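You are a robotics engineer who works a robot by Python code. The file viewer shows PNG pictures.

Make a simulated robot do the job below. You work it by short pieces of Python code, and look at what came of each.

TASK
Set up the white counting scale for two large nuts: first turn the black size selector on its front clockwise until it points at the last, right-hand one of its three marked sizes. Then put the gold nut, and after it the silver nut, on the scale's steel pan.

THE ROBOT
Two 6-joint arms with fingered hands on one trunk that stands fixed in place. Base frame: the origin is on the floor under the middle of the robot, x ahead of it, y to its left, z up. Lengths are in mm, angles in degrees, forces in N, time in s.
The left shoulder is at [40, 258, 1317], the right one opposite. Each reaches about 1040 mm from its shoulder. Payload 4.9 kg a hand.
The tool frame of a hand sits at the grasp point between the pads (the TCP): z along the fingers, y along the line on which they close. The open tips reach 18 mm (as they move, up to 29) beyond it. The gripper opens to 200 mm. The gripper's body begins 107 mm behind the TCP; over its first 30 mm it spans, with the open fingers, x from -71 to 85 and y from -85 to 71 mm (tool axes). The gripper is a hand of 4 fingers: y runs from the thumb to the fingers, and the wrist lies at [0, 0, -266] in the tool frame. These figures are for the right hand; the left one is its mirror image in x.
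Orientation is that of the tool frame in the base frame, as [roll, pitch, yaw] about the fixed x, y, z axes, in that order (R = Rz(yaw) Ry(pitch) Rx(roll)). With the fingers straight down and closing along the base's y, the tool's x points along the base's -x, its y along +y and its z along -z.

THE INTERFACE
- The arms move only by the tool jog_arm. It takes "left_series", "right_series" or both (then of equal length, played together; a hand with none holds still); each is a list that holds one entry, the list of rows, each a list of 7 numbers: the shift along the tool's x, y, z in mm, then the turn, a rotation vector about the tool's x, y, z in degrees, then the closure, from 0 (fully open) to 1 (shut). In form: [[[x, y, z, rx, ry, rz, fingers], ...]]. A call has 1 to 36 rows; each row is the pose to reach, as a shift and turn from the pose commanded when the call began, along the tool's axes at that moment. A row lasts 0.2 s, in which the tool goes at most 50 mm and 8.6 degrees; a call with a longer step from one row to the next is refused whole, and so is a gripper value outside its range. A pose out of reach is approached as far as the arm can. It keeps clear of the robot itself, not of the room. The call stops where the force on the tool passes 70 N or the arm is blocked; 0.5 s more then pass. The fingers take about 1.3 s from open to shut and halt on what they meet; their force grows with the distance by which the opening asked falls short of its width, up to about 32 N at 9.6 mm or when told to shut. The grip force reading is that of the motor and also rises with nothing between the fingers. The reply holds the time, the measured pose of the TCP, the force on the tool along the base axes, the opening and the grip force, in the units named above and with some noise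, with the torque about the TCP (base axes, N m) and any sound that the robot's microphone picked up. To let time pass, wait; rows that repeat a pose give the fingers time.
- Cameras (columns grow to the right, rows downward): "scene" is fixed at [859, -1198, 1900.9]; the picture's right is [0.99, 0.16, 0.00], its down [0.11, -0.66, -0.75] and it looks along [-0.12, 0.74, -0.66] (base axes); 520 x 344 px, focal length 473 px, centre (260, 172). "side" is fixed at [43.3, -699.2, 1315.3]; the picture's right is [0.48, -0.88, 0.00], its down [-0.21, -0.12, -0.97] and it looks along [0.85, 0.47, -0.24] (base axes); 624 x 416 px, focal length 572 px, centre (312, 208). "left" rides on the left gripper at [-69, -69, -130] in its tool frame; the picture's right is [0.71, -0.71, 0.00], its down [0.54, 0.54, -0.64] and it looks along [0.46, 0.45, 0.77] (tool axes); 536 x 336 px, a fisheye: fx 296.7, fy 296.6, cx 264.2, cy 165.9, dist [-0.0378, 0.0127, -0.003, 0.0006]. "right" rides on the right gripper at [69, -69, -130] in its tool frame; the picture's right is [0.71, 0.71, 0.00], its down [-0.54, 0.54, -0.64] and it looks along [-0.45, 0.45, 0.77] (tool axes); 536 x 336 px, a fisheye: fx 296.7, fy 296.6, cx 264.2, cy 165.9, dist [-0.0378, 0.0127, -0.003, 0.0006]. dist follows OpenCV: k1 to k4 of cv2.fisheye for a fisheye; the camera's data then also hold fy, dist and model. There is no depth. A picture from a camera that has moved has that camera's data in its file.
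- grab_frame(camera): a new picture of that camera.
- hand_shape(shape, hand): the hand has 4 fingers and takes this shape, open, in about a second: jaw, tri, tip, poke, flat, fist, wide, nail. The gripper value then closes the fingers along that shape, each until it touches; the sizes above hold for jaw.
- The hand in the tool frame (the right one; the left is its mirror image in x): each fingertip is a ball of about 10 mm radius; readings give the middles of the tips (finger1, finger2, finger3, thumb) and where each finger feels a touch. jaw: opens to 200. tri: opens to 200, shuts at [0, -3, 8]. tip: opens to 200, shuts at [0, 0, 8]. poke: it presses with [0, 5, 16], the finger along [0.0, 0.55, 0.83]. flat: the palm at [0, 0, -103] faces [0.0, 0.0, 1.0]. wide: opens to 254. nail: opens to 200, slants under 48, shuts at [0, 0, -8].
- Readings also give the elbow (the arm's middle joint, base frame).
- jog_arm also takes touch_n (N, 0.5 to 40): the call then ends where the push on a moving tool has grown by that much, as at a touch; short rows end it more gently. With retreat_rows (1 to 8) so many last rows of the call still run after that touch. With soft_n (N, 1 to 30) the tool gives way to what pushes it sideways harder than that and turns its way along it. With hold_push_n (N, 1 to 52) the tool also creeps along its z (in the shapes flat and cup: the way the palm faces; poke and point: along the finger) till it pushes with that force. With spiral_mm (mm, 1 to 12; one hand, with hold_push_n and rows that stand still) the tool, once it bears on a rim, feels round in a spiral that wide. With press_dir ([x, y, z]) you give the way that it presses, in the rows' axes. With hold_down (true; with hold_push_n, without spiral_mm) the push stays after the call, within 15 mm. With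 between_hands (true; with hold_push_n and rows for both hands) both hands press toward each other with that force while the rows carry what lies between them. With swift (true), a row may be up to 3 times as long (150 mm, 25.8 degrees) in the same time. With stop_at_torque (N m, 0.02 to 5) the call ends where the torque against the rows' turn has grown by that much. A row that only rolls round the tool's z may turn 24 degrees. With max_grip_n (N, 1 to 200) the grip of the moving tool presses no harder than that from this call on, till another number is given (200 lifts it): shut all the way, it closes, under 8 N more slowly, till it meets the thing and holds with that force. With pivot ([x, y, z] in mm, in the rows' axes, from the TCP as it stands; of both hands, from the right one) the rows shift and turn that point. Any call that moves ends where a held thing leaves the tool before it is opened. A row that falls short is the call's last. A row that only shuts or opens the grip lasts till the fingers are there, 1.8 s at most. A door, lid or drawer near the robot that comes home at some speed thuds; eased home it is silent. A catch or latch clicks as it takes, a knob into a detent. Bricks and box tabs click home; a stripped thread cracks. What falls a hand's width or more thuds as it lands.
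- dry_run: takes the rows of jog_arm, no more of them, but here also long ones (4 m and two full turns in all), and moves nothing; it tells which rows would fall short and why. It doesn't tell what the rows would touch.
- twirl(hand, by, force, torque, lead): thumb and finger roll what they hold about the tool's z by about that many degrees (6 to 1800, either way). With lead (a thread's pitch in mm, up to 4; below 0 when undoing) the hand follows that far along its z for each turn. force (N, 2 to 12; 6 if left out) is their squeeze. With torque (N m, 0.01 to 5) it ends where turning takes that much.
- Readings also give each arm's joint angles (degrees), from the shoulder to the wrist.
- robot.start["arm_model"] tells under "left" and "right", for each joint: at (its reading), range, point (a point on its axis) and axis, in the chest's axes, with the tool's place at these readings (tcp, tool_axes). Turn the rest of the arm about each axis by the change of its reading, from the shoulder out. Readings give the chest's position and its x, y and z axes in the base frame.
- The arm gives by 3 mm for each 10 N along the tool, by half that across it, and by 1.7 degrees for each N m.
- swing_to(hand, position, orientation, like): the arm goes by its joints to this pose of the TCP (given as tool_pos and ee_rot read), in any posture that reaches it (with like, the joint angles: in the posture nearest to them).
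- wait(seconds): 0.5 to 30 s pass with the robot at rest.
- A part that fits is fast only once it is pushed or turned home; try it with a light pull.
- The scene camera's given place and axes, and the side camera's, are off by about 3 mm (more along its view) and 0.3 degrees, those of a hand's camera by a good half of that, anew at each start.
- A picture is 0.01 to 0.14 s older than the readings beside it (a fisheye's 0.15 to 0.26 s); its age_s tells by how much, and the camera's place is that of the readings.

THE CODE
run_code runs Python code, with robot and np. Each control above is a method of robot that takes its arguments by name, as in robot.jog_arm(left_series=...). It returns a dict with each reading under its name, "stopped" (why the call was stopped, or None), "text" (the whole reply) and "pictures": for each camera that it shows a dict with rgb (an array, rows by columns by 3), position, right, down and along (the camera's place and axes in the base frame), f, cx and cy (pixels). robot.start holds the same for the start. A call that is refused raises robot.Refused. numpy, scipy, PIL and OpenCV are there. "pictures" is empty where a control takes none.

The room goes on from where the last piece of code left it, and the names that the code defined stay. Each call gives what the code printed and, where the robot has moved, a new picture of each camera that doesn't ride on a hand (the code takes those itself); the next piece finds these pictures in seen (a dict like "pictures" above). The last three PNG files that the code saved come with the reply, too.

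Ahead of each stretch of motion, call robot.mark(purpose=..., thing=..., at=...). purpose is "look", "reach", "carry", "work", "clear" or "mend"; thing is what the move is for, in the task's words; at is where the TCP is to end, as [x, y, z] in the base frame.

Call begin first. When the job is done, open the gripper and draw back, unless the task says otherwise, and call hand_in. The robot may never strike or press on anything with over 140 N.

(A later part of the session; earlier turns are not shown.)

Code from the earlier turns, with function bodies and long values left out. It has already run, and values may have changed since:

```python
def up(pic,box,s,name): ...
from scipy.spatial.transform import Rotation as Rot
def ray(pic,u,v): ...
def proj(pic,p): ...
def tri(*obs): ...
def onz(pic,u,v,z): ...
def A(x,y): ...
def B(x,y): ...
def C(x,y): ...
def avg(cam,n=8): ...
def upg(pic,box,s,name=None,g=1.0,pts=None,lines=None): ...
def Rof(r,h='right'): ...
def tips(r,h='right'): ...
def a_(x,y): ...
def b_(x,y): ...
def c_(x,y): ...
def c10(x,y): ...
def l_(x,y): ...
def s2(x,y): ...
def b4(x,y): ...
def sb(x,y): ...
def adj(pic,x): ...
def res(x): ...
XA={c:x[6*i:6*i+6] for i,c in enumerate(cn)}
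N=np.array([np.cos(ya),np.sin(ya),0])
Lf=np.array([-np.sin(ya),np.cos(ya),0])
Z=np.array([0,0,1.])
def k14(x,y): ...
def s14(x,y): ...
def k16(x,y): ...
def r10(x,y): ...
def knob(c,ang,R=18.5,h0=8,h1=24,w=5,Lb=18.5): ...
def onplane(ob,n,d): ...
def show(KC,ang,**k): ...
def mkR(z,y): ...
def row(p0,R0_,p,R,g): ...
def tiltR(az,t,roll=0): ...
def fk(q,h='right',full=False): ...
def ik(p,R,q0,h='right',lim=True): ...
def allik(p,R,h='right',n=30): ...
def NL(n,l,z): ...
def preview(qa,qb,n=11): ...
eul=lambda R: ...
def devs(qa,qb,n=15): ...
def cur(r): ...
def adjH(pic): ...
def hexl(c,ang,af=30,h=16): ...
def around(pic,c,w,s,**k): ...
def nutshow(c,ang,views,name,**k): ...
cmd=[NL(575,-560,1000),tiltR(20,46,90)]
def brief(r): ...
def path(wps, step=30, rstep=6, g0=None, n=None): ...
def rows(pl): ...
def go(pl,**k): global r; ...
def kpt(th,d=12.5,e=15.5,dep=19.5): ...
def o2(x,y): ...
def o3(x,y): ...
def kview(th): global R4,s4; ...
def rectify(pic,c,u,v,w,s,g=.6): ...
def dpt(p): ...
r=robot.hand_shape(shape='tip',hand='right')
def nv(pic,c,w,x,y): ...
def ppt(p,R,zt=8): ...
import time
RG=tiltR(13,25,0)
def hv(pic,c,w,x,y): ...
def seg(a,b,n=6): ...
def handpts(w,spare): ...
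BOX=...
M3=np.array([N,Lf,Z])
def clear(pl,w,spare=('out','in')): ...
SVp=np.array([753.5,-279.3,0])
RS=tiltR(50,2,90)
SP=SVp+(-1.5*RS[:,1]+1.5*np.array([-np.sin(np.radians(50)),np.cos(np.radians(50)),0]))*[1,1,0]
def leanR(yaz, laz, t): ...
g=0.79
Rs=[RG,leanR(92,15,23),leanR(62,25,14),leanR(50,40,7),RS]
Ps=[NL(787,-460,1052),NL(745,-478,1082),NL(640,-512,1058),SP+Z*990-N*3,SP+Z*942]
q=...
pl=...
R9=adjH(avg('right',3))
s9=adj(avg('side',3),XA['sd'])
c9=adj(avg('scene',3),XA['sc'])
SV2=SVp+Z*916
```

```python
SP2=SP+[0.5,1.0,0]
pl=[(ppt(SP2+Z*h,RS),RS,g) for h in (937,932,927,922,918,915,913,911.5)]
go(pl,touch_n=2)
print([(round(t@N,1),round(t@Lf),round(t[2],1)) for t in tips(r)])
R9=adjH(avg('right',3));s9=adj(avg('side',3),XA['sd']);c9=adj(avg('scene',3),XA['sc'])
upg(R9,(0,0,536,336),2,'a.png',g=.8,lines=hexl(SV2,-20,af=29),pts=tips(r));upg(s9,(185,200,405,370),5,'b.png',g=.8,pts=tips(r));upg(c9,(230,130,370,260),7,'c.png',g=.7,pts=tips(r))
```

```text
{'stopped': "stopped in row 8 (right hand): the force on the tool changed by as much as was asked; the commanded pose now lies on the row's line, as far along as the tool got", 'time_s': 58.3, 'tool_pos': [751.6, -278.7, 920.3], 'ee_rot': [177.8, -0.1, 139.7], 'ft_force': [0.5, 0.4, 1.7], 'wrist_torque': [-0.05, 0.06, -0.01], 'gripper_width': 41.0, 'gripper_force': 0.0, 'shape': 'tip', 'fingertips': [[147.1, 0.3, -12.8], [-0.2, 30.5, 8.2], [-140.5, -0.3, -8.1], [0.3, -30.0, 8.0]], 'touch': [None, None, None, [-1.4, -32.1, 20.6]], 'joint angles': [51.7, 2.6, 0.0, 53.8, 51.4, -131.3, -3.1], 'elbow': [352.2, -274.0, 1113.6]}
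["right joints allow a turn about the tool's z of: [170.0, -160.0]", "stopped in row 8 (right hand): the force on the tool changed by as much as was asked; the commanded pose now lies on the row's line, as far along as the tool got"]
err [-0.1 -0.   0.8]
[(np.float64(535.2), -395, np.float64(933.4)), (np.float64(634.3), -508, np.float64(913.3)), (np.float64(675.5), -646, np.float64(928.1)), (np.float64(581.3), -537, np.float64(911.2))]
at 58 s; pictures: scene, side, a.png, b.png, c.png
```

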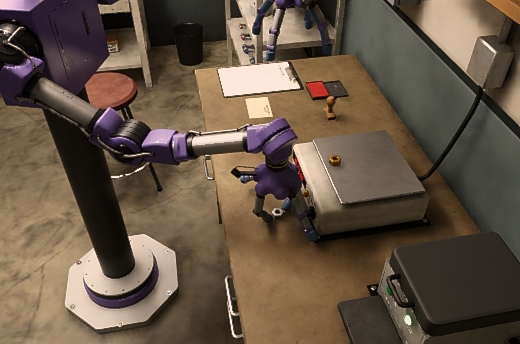

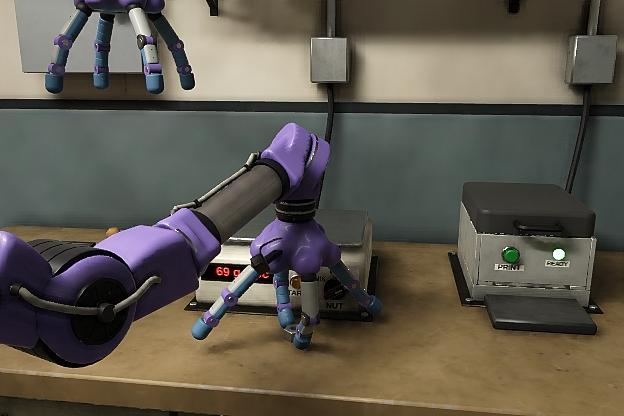

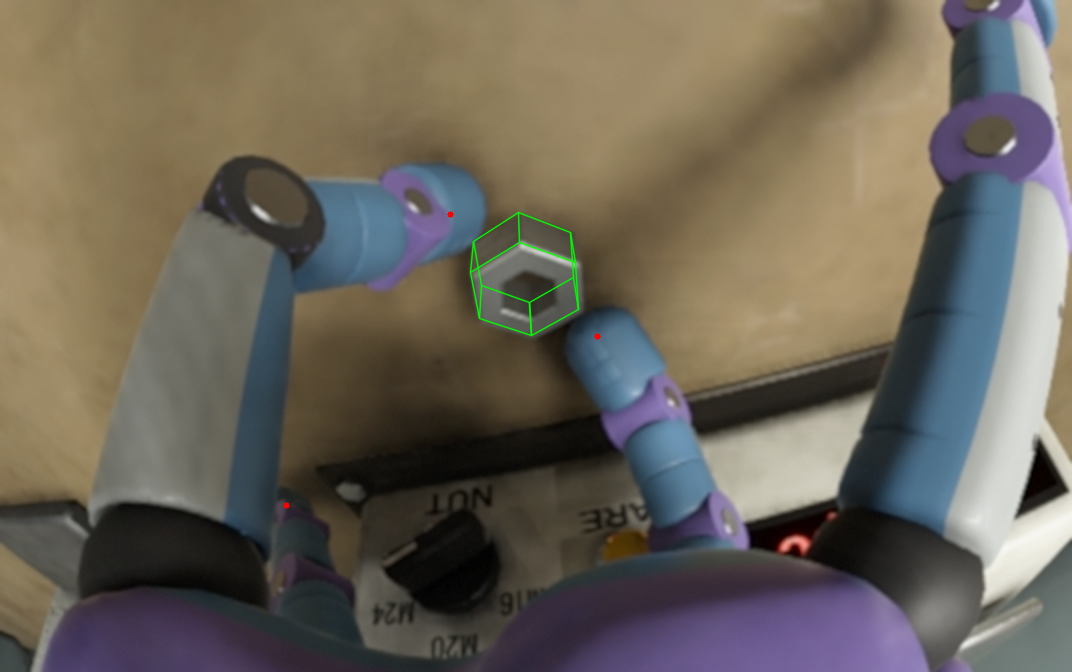

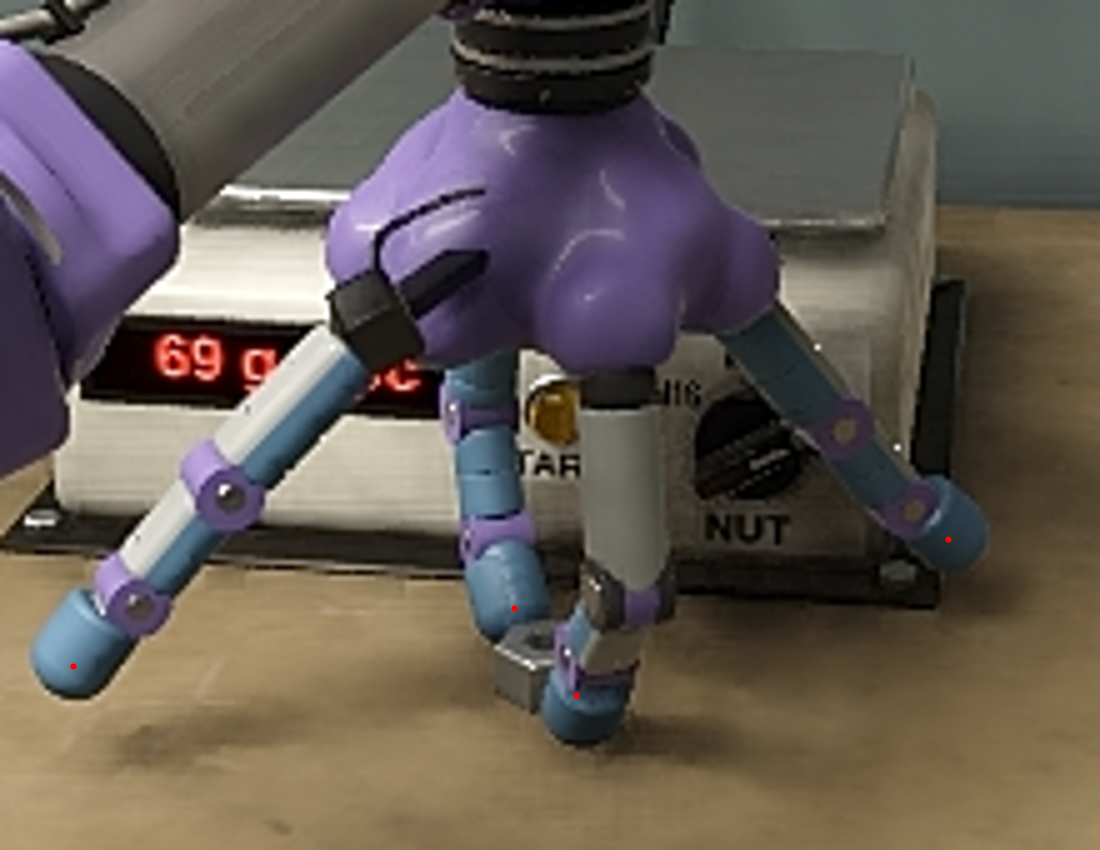

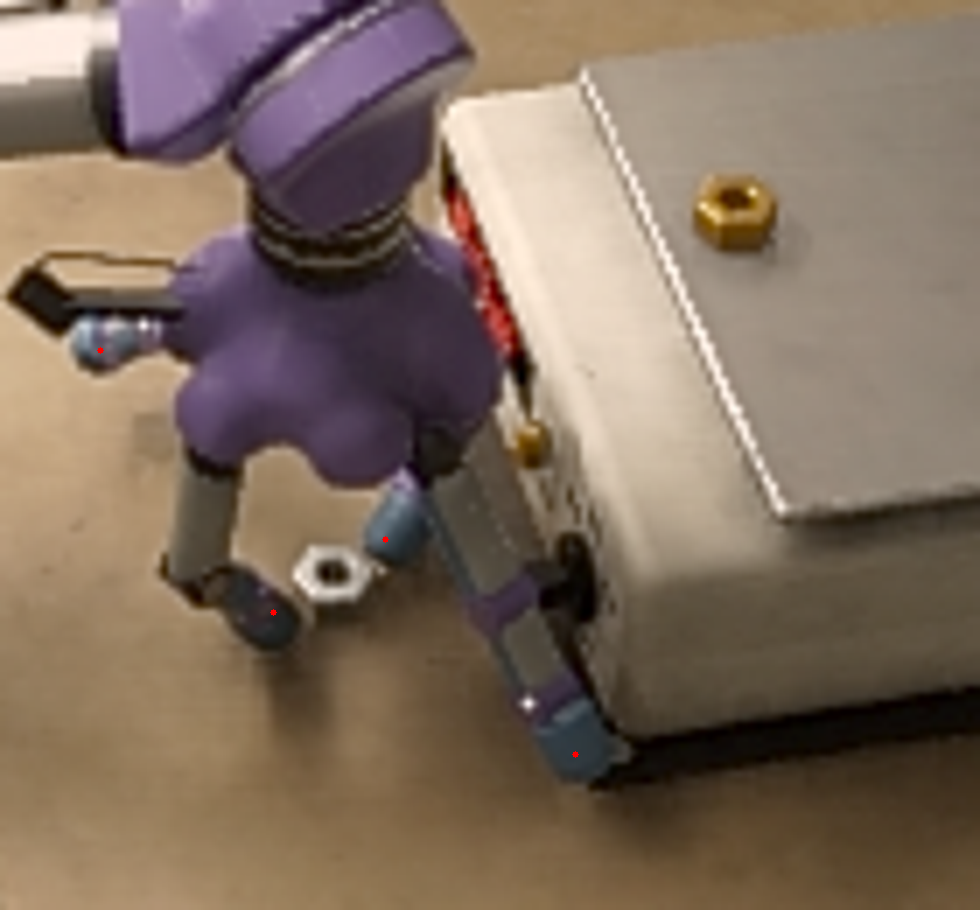

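```python
RQ=tiltR(16,21.5,0)
go([(cmd[0]+Z*0.4,cmd[1].copy(),1.0)],max_grip_n=6)
if 20<r['right_gripper_width']<36:
    robot.mark(purpose='carry',thing='silver nut',at=[float(v) for v in ppt(NL(792,-385,1027),RQ)])
    st=cmd[0].copy();Rc=cmd[1].copy()
    go([(st+Z*h-N*b,Rc,1.0) for h,b in ((2,0),(8,.5),(17,2),(28,4),(38,6))])
print([(round(t@N,1),round(t@Lf),round(t[2],1)) for t in tips(r)])
R9=adjH(avg('right',3));s9=adj(avg('side',3),XA['sd'])
upg(R9,(0,0,536,336),2,'a.png',g=.8,pts=tips(r));upg(s9,(185,200,405,370),5,'b.png',g=.8,pts=tips(r))
```

```text
{'stopped': None, 'time_s': 59.6, 'tool_pos': [751.0, -278.1, 920.3], 'ee_rot': [177.7, -0.1, 139.7], 'ft_force': [0.4, -0.6, 0.2], 'wrist_torque': [-0.01, 0.01, 0.0], 'gripper_width': 26.3, 'gripper_force': 6.4, 'shape': 'tip', 'fingertips': [[137.0, -0.3, -5.4], [-0.8, 23.0, 7.8], [-133.9, -0.1, -3.1], [0.1, -23.4, 8.4]], 'touch': [None, [1.5, 15.2, 7.4], None, [-1.2, -16.9, 9.6]], 'joint angles': [51.8, 2.6, 0.0, 53.6, 51.2, -131.0, -3.2], 'elbow': [352.2, -274.0, 1113.6]}
["right joints allow a turn about the tool's z of: [170.0, -160.0]"]
err [-0.6  0.6 -0.4]
{'stopped': None, 'time_s': 61.1, 'tool_pos': [746.6, -280.9, 959.5], 'ee_rot': [177.7, 0.0, 139.8], 'ft_force': [-0.2, 0.3, -0.7], 'wrist_torque': [-0.04, 0.04, 0.02], 'gripper_width': 26.2, 'gripper_force': 5.8, 'shape': 'tip', 'fingertips': [[115.9, 0.1, 6.3], [-0.8, 23.0, 7.8], [-125.4, 0.0, 2.7], [0.1, -23.4, 8.4]], 'touch': [None, [0.9, 15.6, 7.8], None, [-1.1, -15.3, 7.8]], 'joint angles': [52.5, 2.9, 0.0, 58.1, 58.2, -140.4, 3.5], 'elbow': [356.7, -277.0, 1115.8]}
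["right joints allow a turn about the tool's z of: [160.0, -170.0]"]
err [ 0.6 -0.1  0.8]
[(np.float64(545.3), -422, np.float64(953.2)), (np.float64(622.5), -513, np.float64(952.6)), (np.float64(663.5), -633, np.float64(956.8)), (np.float64(581.7), -535, np.float64(950.2))]
at 61 s; pictures: scene, side, a.png, b.png
```

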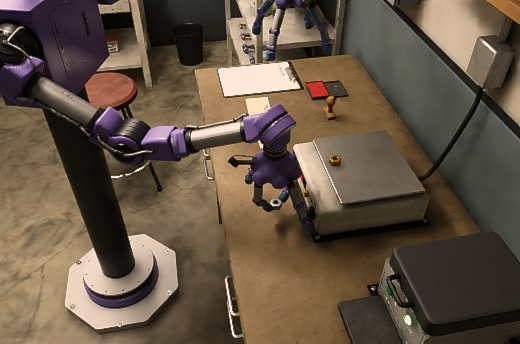

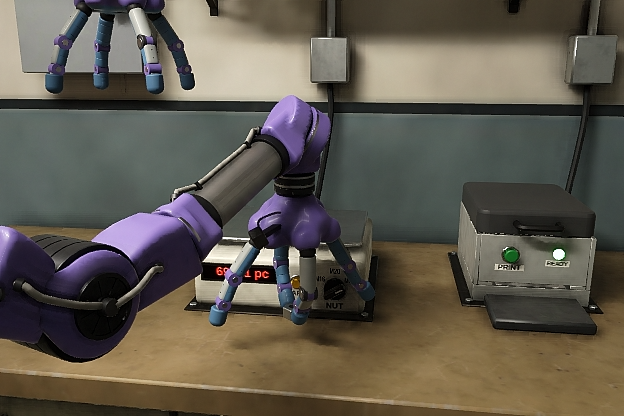

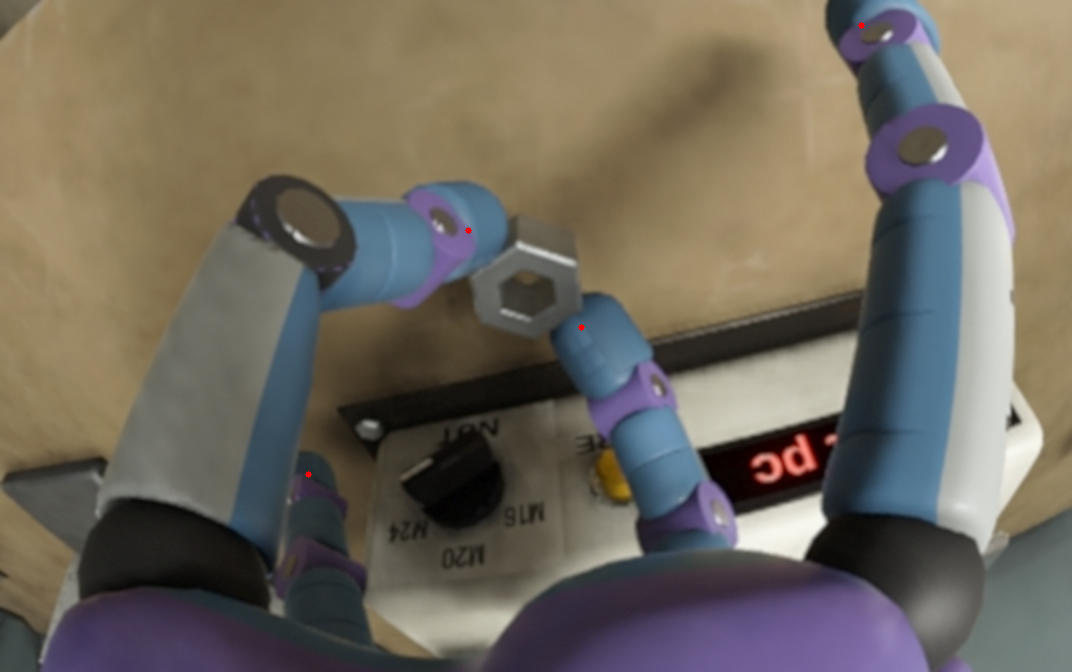

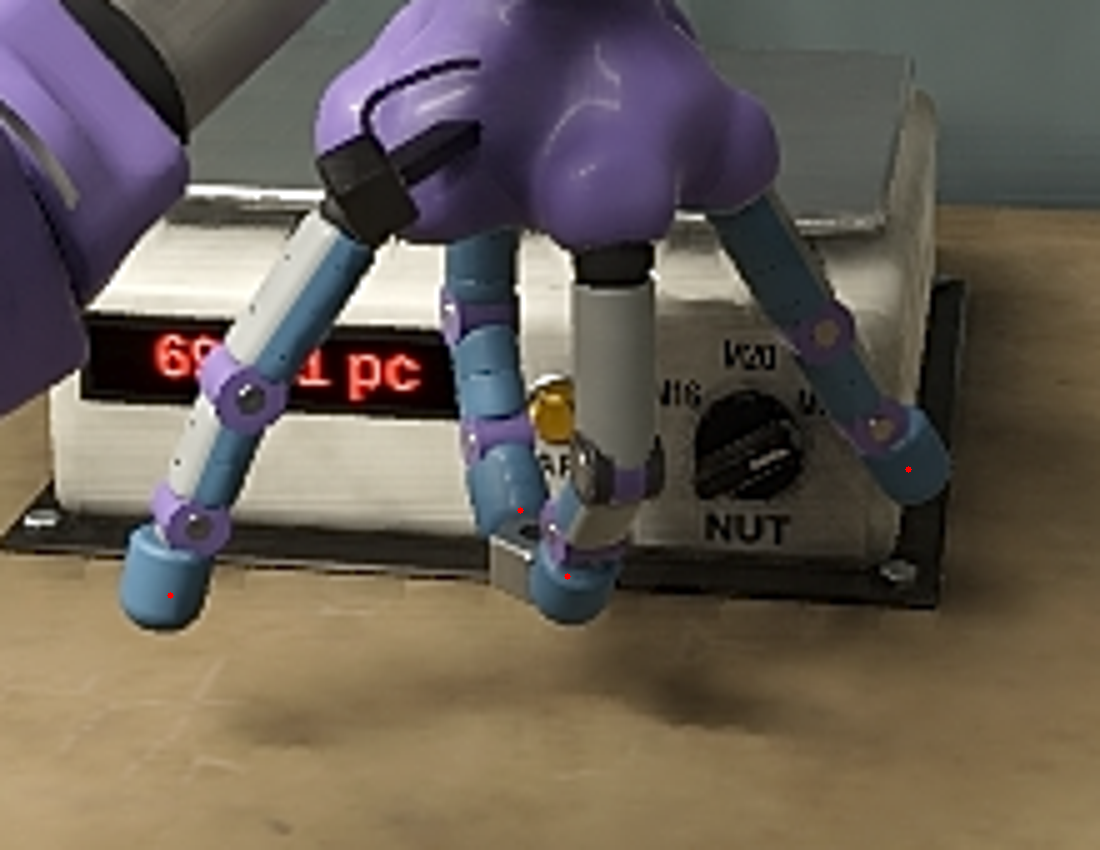

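```python
Rs=[leanR(51,40,7),leanR(68,25,13),leanR(98,17,20),RQ,RQ]
Ps=[NL(600,-520,1000),NL(628,-490,1062),NL(735,-412,1085),NL(780,-388,1068),NL(783,-388,1045)]
pl=path([(ppt(p,R),R,1.0) for p,R in zip(Ps,Rs)],step=28,rstep=5.5)
print(len(pl),clear(pl,28,('in',)),robot.dry_run(right_series=[rows(pl)])['text'])
assert min(clear(pl,28,('in',)).values())>4
go(pl)
print([(round(t@N,1),round(t@Lf),round(t[2],1)) for t in tips(r)])
R9=adjH(avg('right',3));s9=adj(avg('side',3),XA['sd']);c9=adj(avg('scene',3),XA['sc'])
upg(R9,(0,0,536,336),2,'a.png',g=.8);upg(s9,(165,170,365,320),5,'b.png',g=.8);upg(c9,(260,95,380,215),7,'c.png',g=.7)
```

```text
19 {'body': 14.3, 'pan': 19.4, 'tare': 44.6, 'knob': 19.8, 'plate': 59.4, 'gold': 19.8} every row is in reach
right fingertips at the last pose, as now bent (base frame): [[765.0, -121.0, 1005.0], [862.0, -68.0, 1045.0], [979.0, -58.0, 1096.0], [875.0, -112.0, 1045.0]]
{'stopped': None, 'time_s': 65.4, 'tool_pos': [866.3, -90.4, 1053.3], 'ee_rot': [180.0, 21.5, -163.9], 'ft_force': [-0.1, 0.6, -0.1], 'wrist_torque': [0.0, 0.0, 0.04], 'gripper_width': 25.2, 'gripper_force': 5.7, 'shape': 'tip', 'fingertips': [[115.9, 0.2, 6.9], [1.2, 23.4, 8.2], [-123.0, -0.1, 3.4], [0.3, -22.4, 7.9]], 'touch': [None, [2.3, 15.7, 7.5], None, [-0.3, -14.7, 9.1]], 'joint angles': [67.7, -11.6, 0.0, 39.9, 30.7, -104.7, -63.3], 'elbow': [392.6, -180.8, 1203.7]}
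["right joints allow a turn about the tool's z of: [230.0, -100.0]"]
err [-0.   1.1  0.9]
[(np.float64(675.5), -379, np.float64(1004.4)), (np.float64(784.1), -364, np.float64(1045.2)), (np.float64(895.8), -395, np.float64(1095.2)), (np.float64(781.4), -409, np.float64(1045.8))]
at 65 s; pictures: scene, side, a.png, b.png, c.png
```

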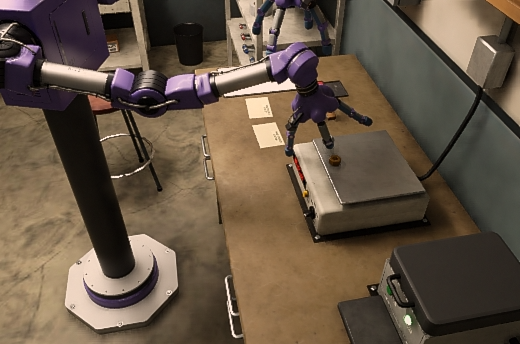

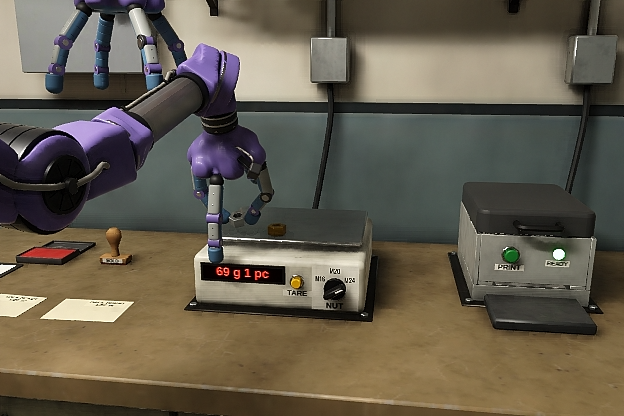

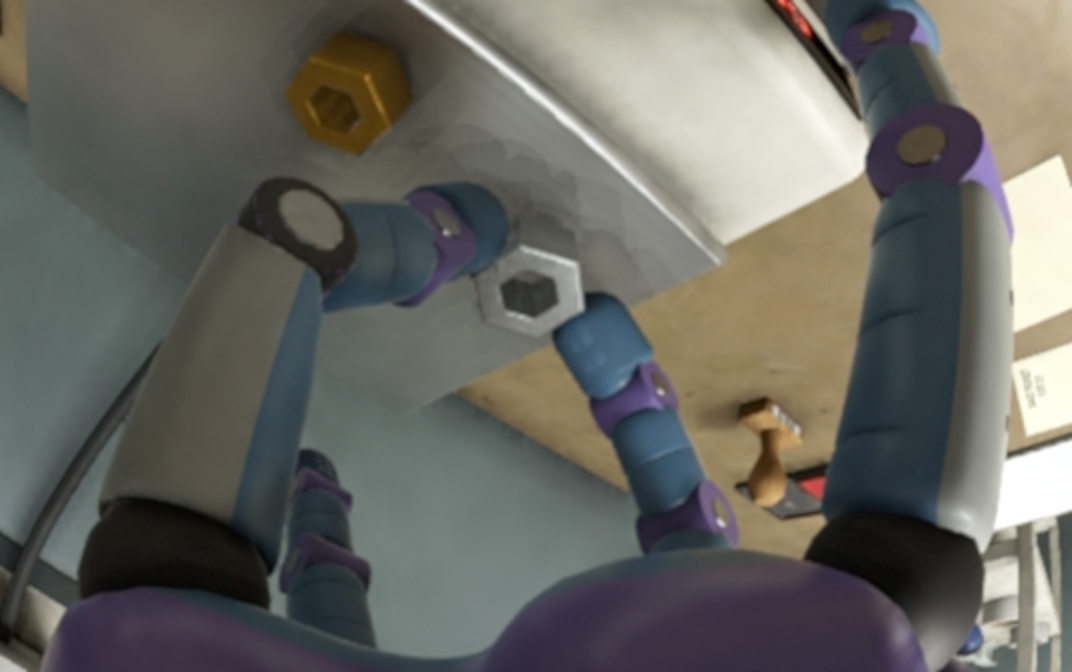

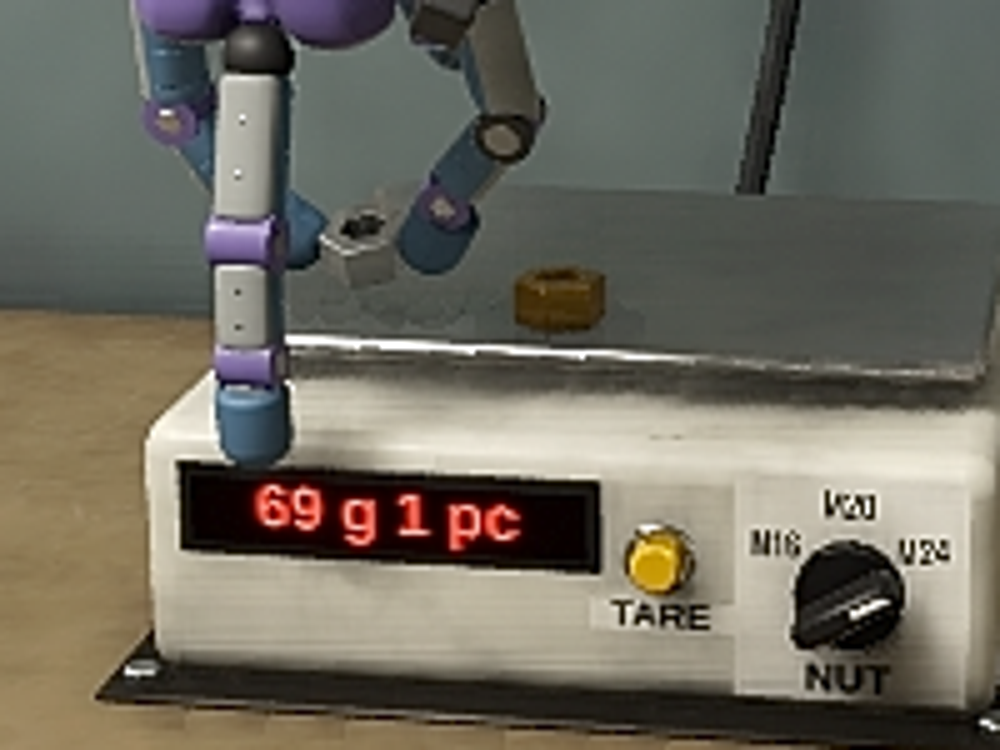

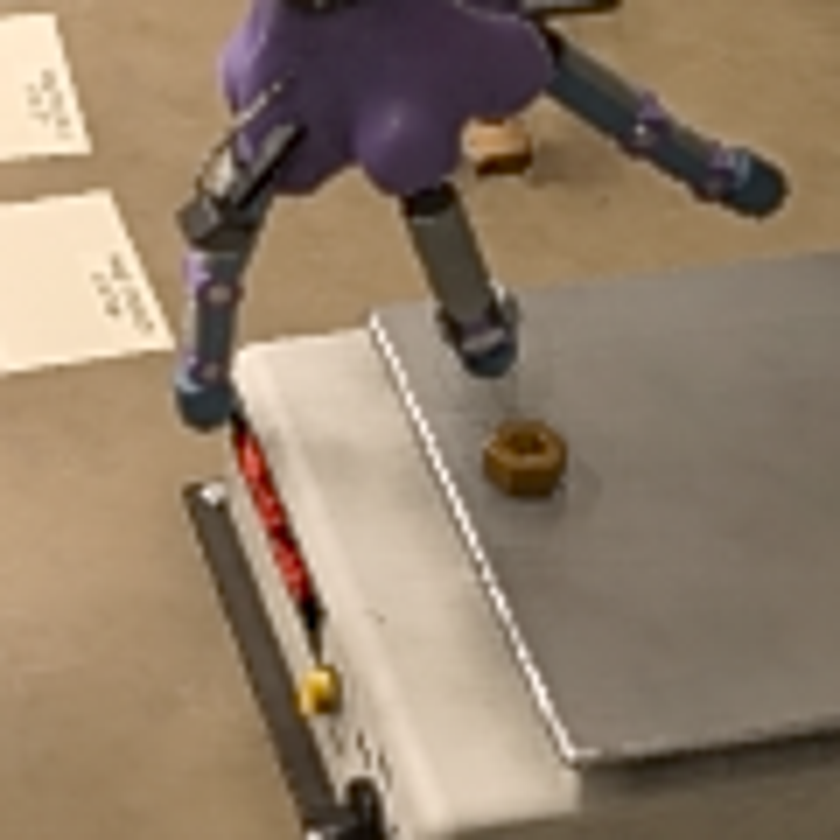

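```python
pl=[(ppt(NL(n,-388,h),RQ),RQ,1.0) for n,h in ((783,1041),(783,1037),(783,1033),(785,1030.5),(786.5,1028),(788,1026),(788,1024.5))]
go(pl,touch_n=3.5)
print([(round(t@N,1),round(t@Lf),round(t[2],1)) for t in tips(r)])
R9=adjH(avg('right',3));s9=adj(avg('side',3),XA['sd'])
upg(R9,(120,0,480,240),3,'a.png',g=.8);upg(s9,(185,185,325,290),8,'b.png',g=.8)
```

```text
{'stopped': "stopped in row 7 (right hand): the force on the tool changed by as much as was asked; the commanded pose now lies on the row's line, as far along as the tool got", 'time_s': 67.4, 'tool_pos': [871.5, -89.3, 1035.9], 'ee_rot': [-180.0, 21.5, -164.1], 'ft_force': [-0.2, 0.4, 2.3], 'wrist_torque': [0.04, 0.03, -0.01], 'gripper_width': 24.3, 'gripper_force': 5.7, 'shape': 'tip', 'fingertips': [[115.9, 0.2, 6.9], [0.0, 23.3, 9.5], [-123.0, -0.1, 3.4], [0.3, -22.4, 7.9]], 'touch': [None, [1.4, 17.1, 10.1], None, [-0.2, -14.1, 9.6]], 'joint angles': [67.7, -11.5, 0.0, 37.3, 29.2, -101.2, -64.9], 'elbow': [389.3, -185.1, 1204.3]}
["right joints allow a turn about the tool's z of: [230.0, -100.0]", "stopped in row 7 (right hand): the force on the tool changed by as much as was asked; the commanded pose now lies on the row's line, as far along as the tool got"]
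err [0.5 0.5 4. ]
[(np.float64(680.7), -379, np.float64(987.0)), (np.float64(791.0), -365, np.float64(1027.1)), (np.float64(901.0), -397, np.float64(1077.8)), (np.float64(786.6), -410, np.float64(1028.4))]
at 67 s; pictures: scene, side, a.png, b.png
```

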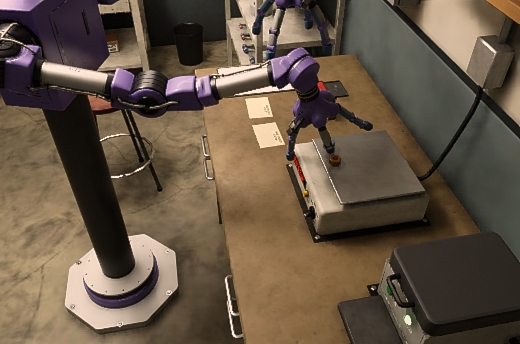

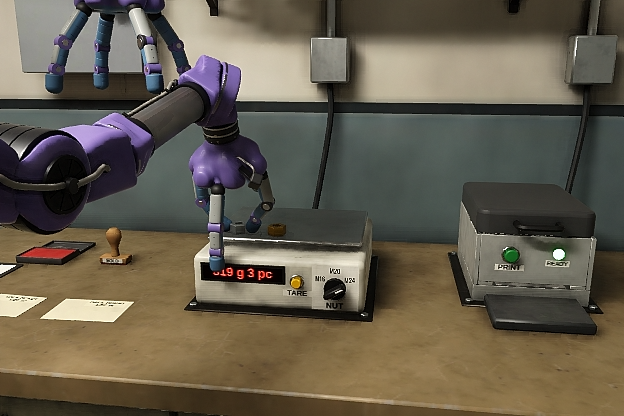

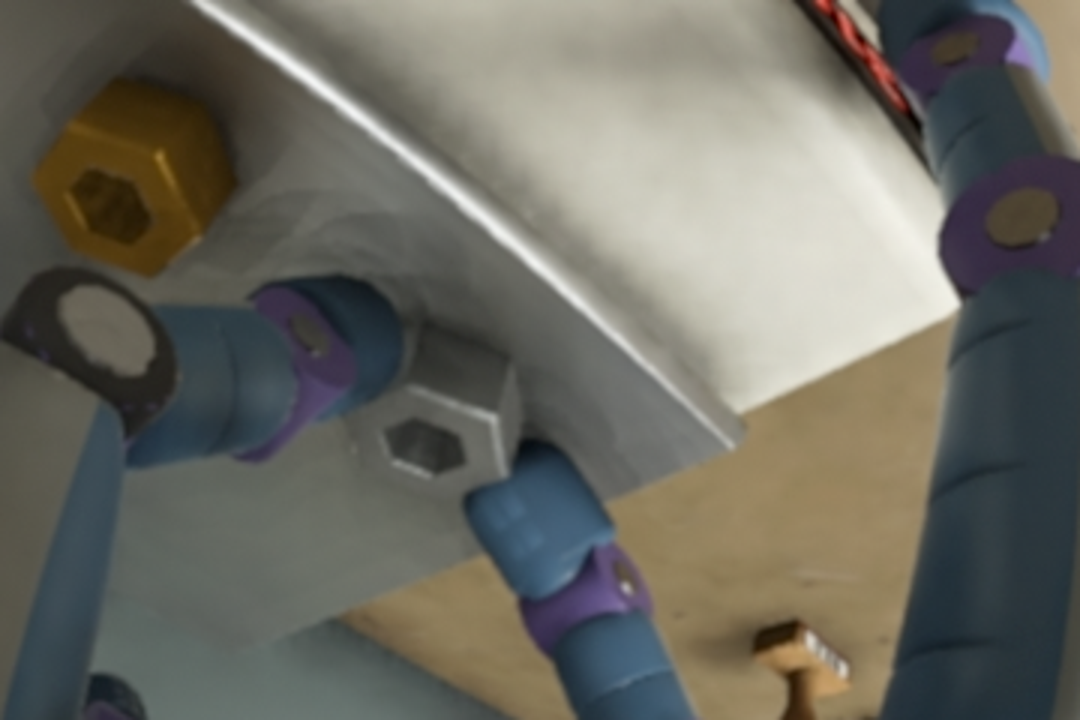

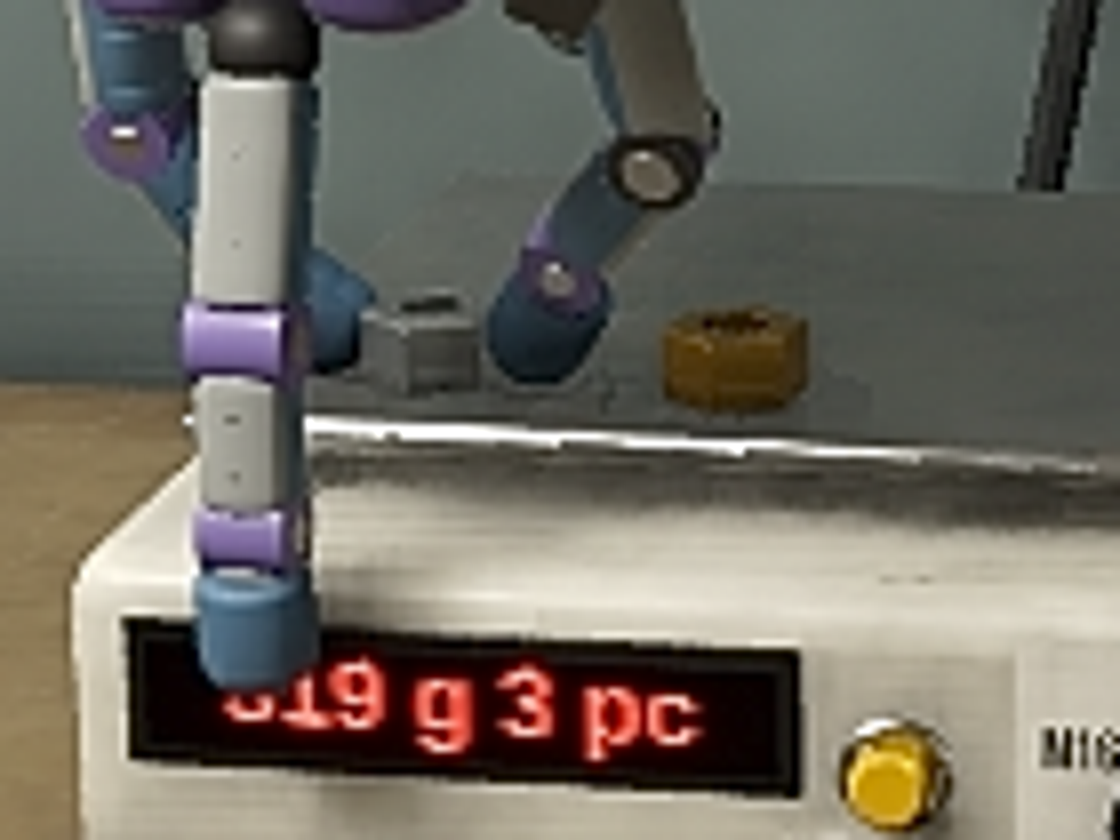

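```python
RE=tiltR(10,30,0);PE=NL(600,-470,1150)
robot.mark(purpose='clear',thing='silver nut',at=[float(v) for v in ppt(PE,RE)])
go([(cmd[0].copy(),cmd[1].copy(),0.78)])
if r['right_gripper_width']>36:
    pl=path([(ppt(NL(786,-388,1056),RQ),RQ,0.78),(ppt(NL(745,-405,1105),RQ),RQ,0.55),(ppt(PE,RE),RE,0.0)],step=30)
    print(clear(pl[3:],60,('out',)),robot.dry_run(right_series=[rows(pl)])['text'])
    go(pl)
time.sleep(1.5)
s9=adj(avg('side',4),XA['sd']);c9=adj(avg('scene',4),XA['sc'])
upg(s9,(180,190,400,330),5,'b.png',g=.8);upg(c9,(270,110,440,250),6,'c.png',g=.8)
```

```text
{'stopped': None, 'time_s': 68.8, 'tool_pos': [871.4, -89.3, 1034.3], 'ee_rot': [-180.0, 21.5, -164.1], 'ft_force': [-0.3, -0.3, 0.2], 'mean force': [-0.21, 0.0, 1.23], 'wrist_torque': [-0.02, 0.03, 0.02], 'gripper_width': 47.0, 'gripper_force': 6.0, 'shape': 'tip', 'fingertips': [[140.5, 0.1, -8.7], [0.8, 28.0, 6.2], [-141.6, 0.2, -8.3], [0.1, -30.4, 6.6]], 'joint angles': [67.9, -11.5, 0.0, 37.0, 29.1, -100.9, -65.0], 'elbow': [389.3, -185.1, 1204.3]}
["right joints allow a turn about the tool's z of: [230.0, -100.0]"]
err [-0.1  0.  -1.6]
{'body': 77.3, 'pan': 64.3, 'tare': 140.2, 'knob': 170.4, 'plate': 152.9, 'gold': 49.3} every row is in reach
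right fingertips at the last pose, as now bent (base frame): [[599.0, -255.0, 1094.0], [720.0, -206.0, 1152.0], [838.0, -212.0, 1235.0], [731.0, -262.0, 1152.0]]
{'stopped': None, 'time_s': 71.9, 'tool_pos': [723.1, -230.5, 1157.8], 'ee_rot': [-179.6, 30.0, -169.6], 'ft_force': [0.0, 0.1, 0.8], 'wrist_torque': [0.03, 0.04, 0.0], 'gripper_width': 197.3, 'gripper_force': 0.1, 'shape': 'tip', 'fingertips': [[146.3, 0.3, -12.9], [0.0, 110.5, 8.3], [-145.8, -0.8, -14.0], [0.1, -109.1, 7.8]], 'joint angles': [46.5, -0.6, 0.0, 97.9, 68.9, -152.8, -32.6], 'elbow': [331.6, -255.2, 1086.7]}
["right joints allow a turn about the tool's z of: [200.0, -140.0]"]
err [0.8 1.6 0.9]
at 72 s; pictures: scene, side, b.png, c.png
```

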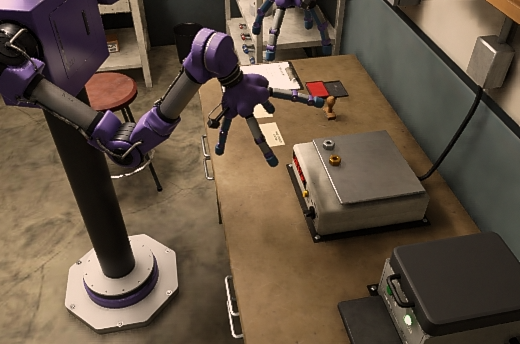

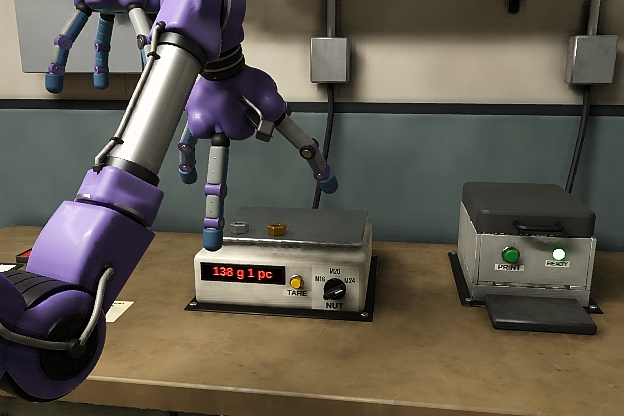

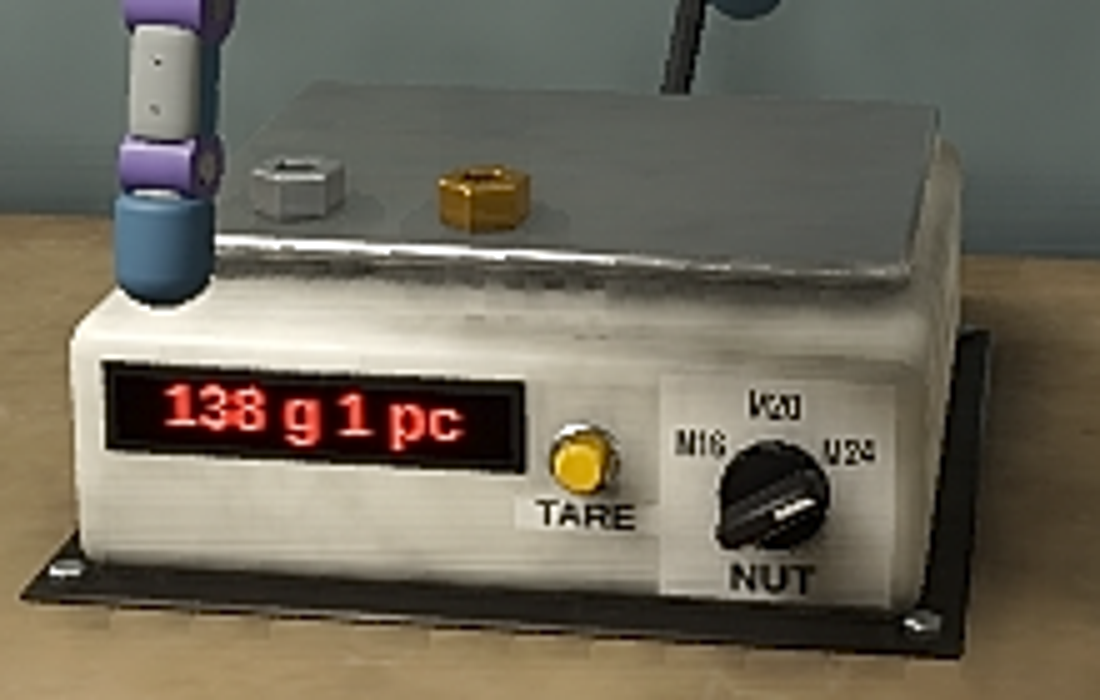

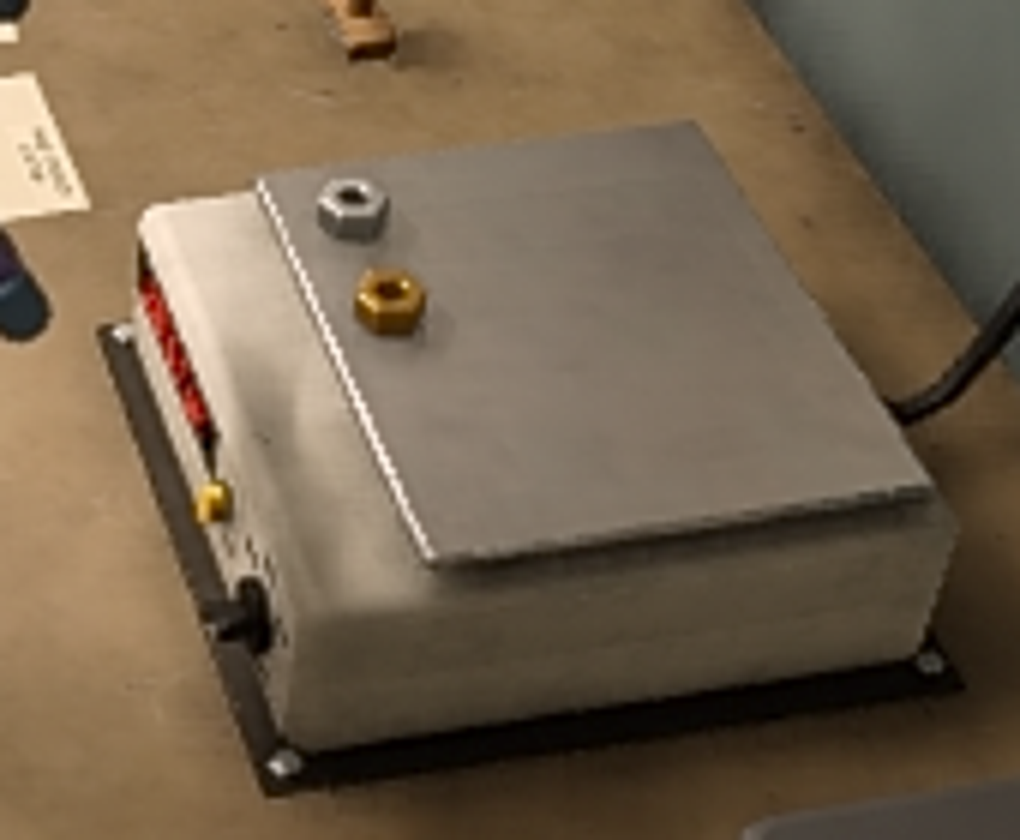

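Request:
hand_in()

```text
Handed in.
```

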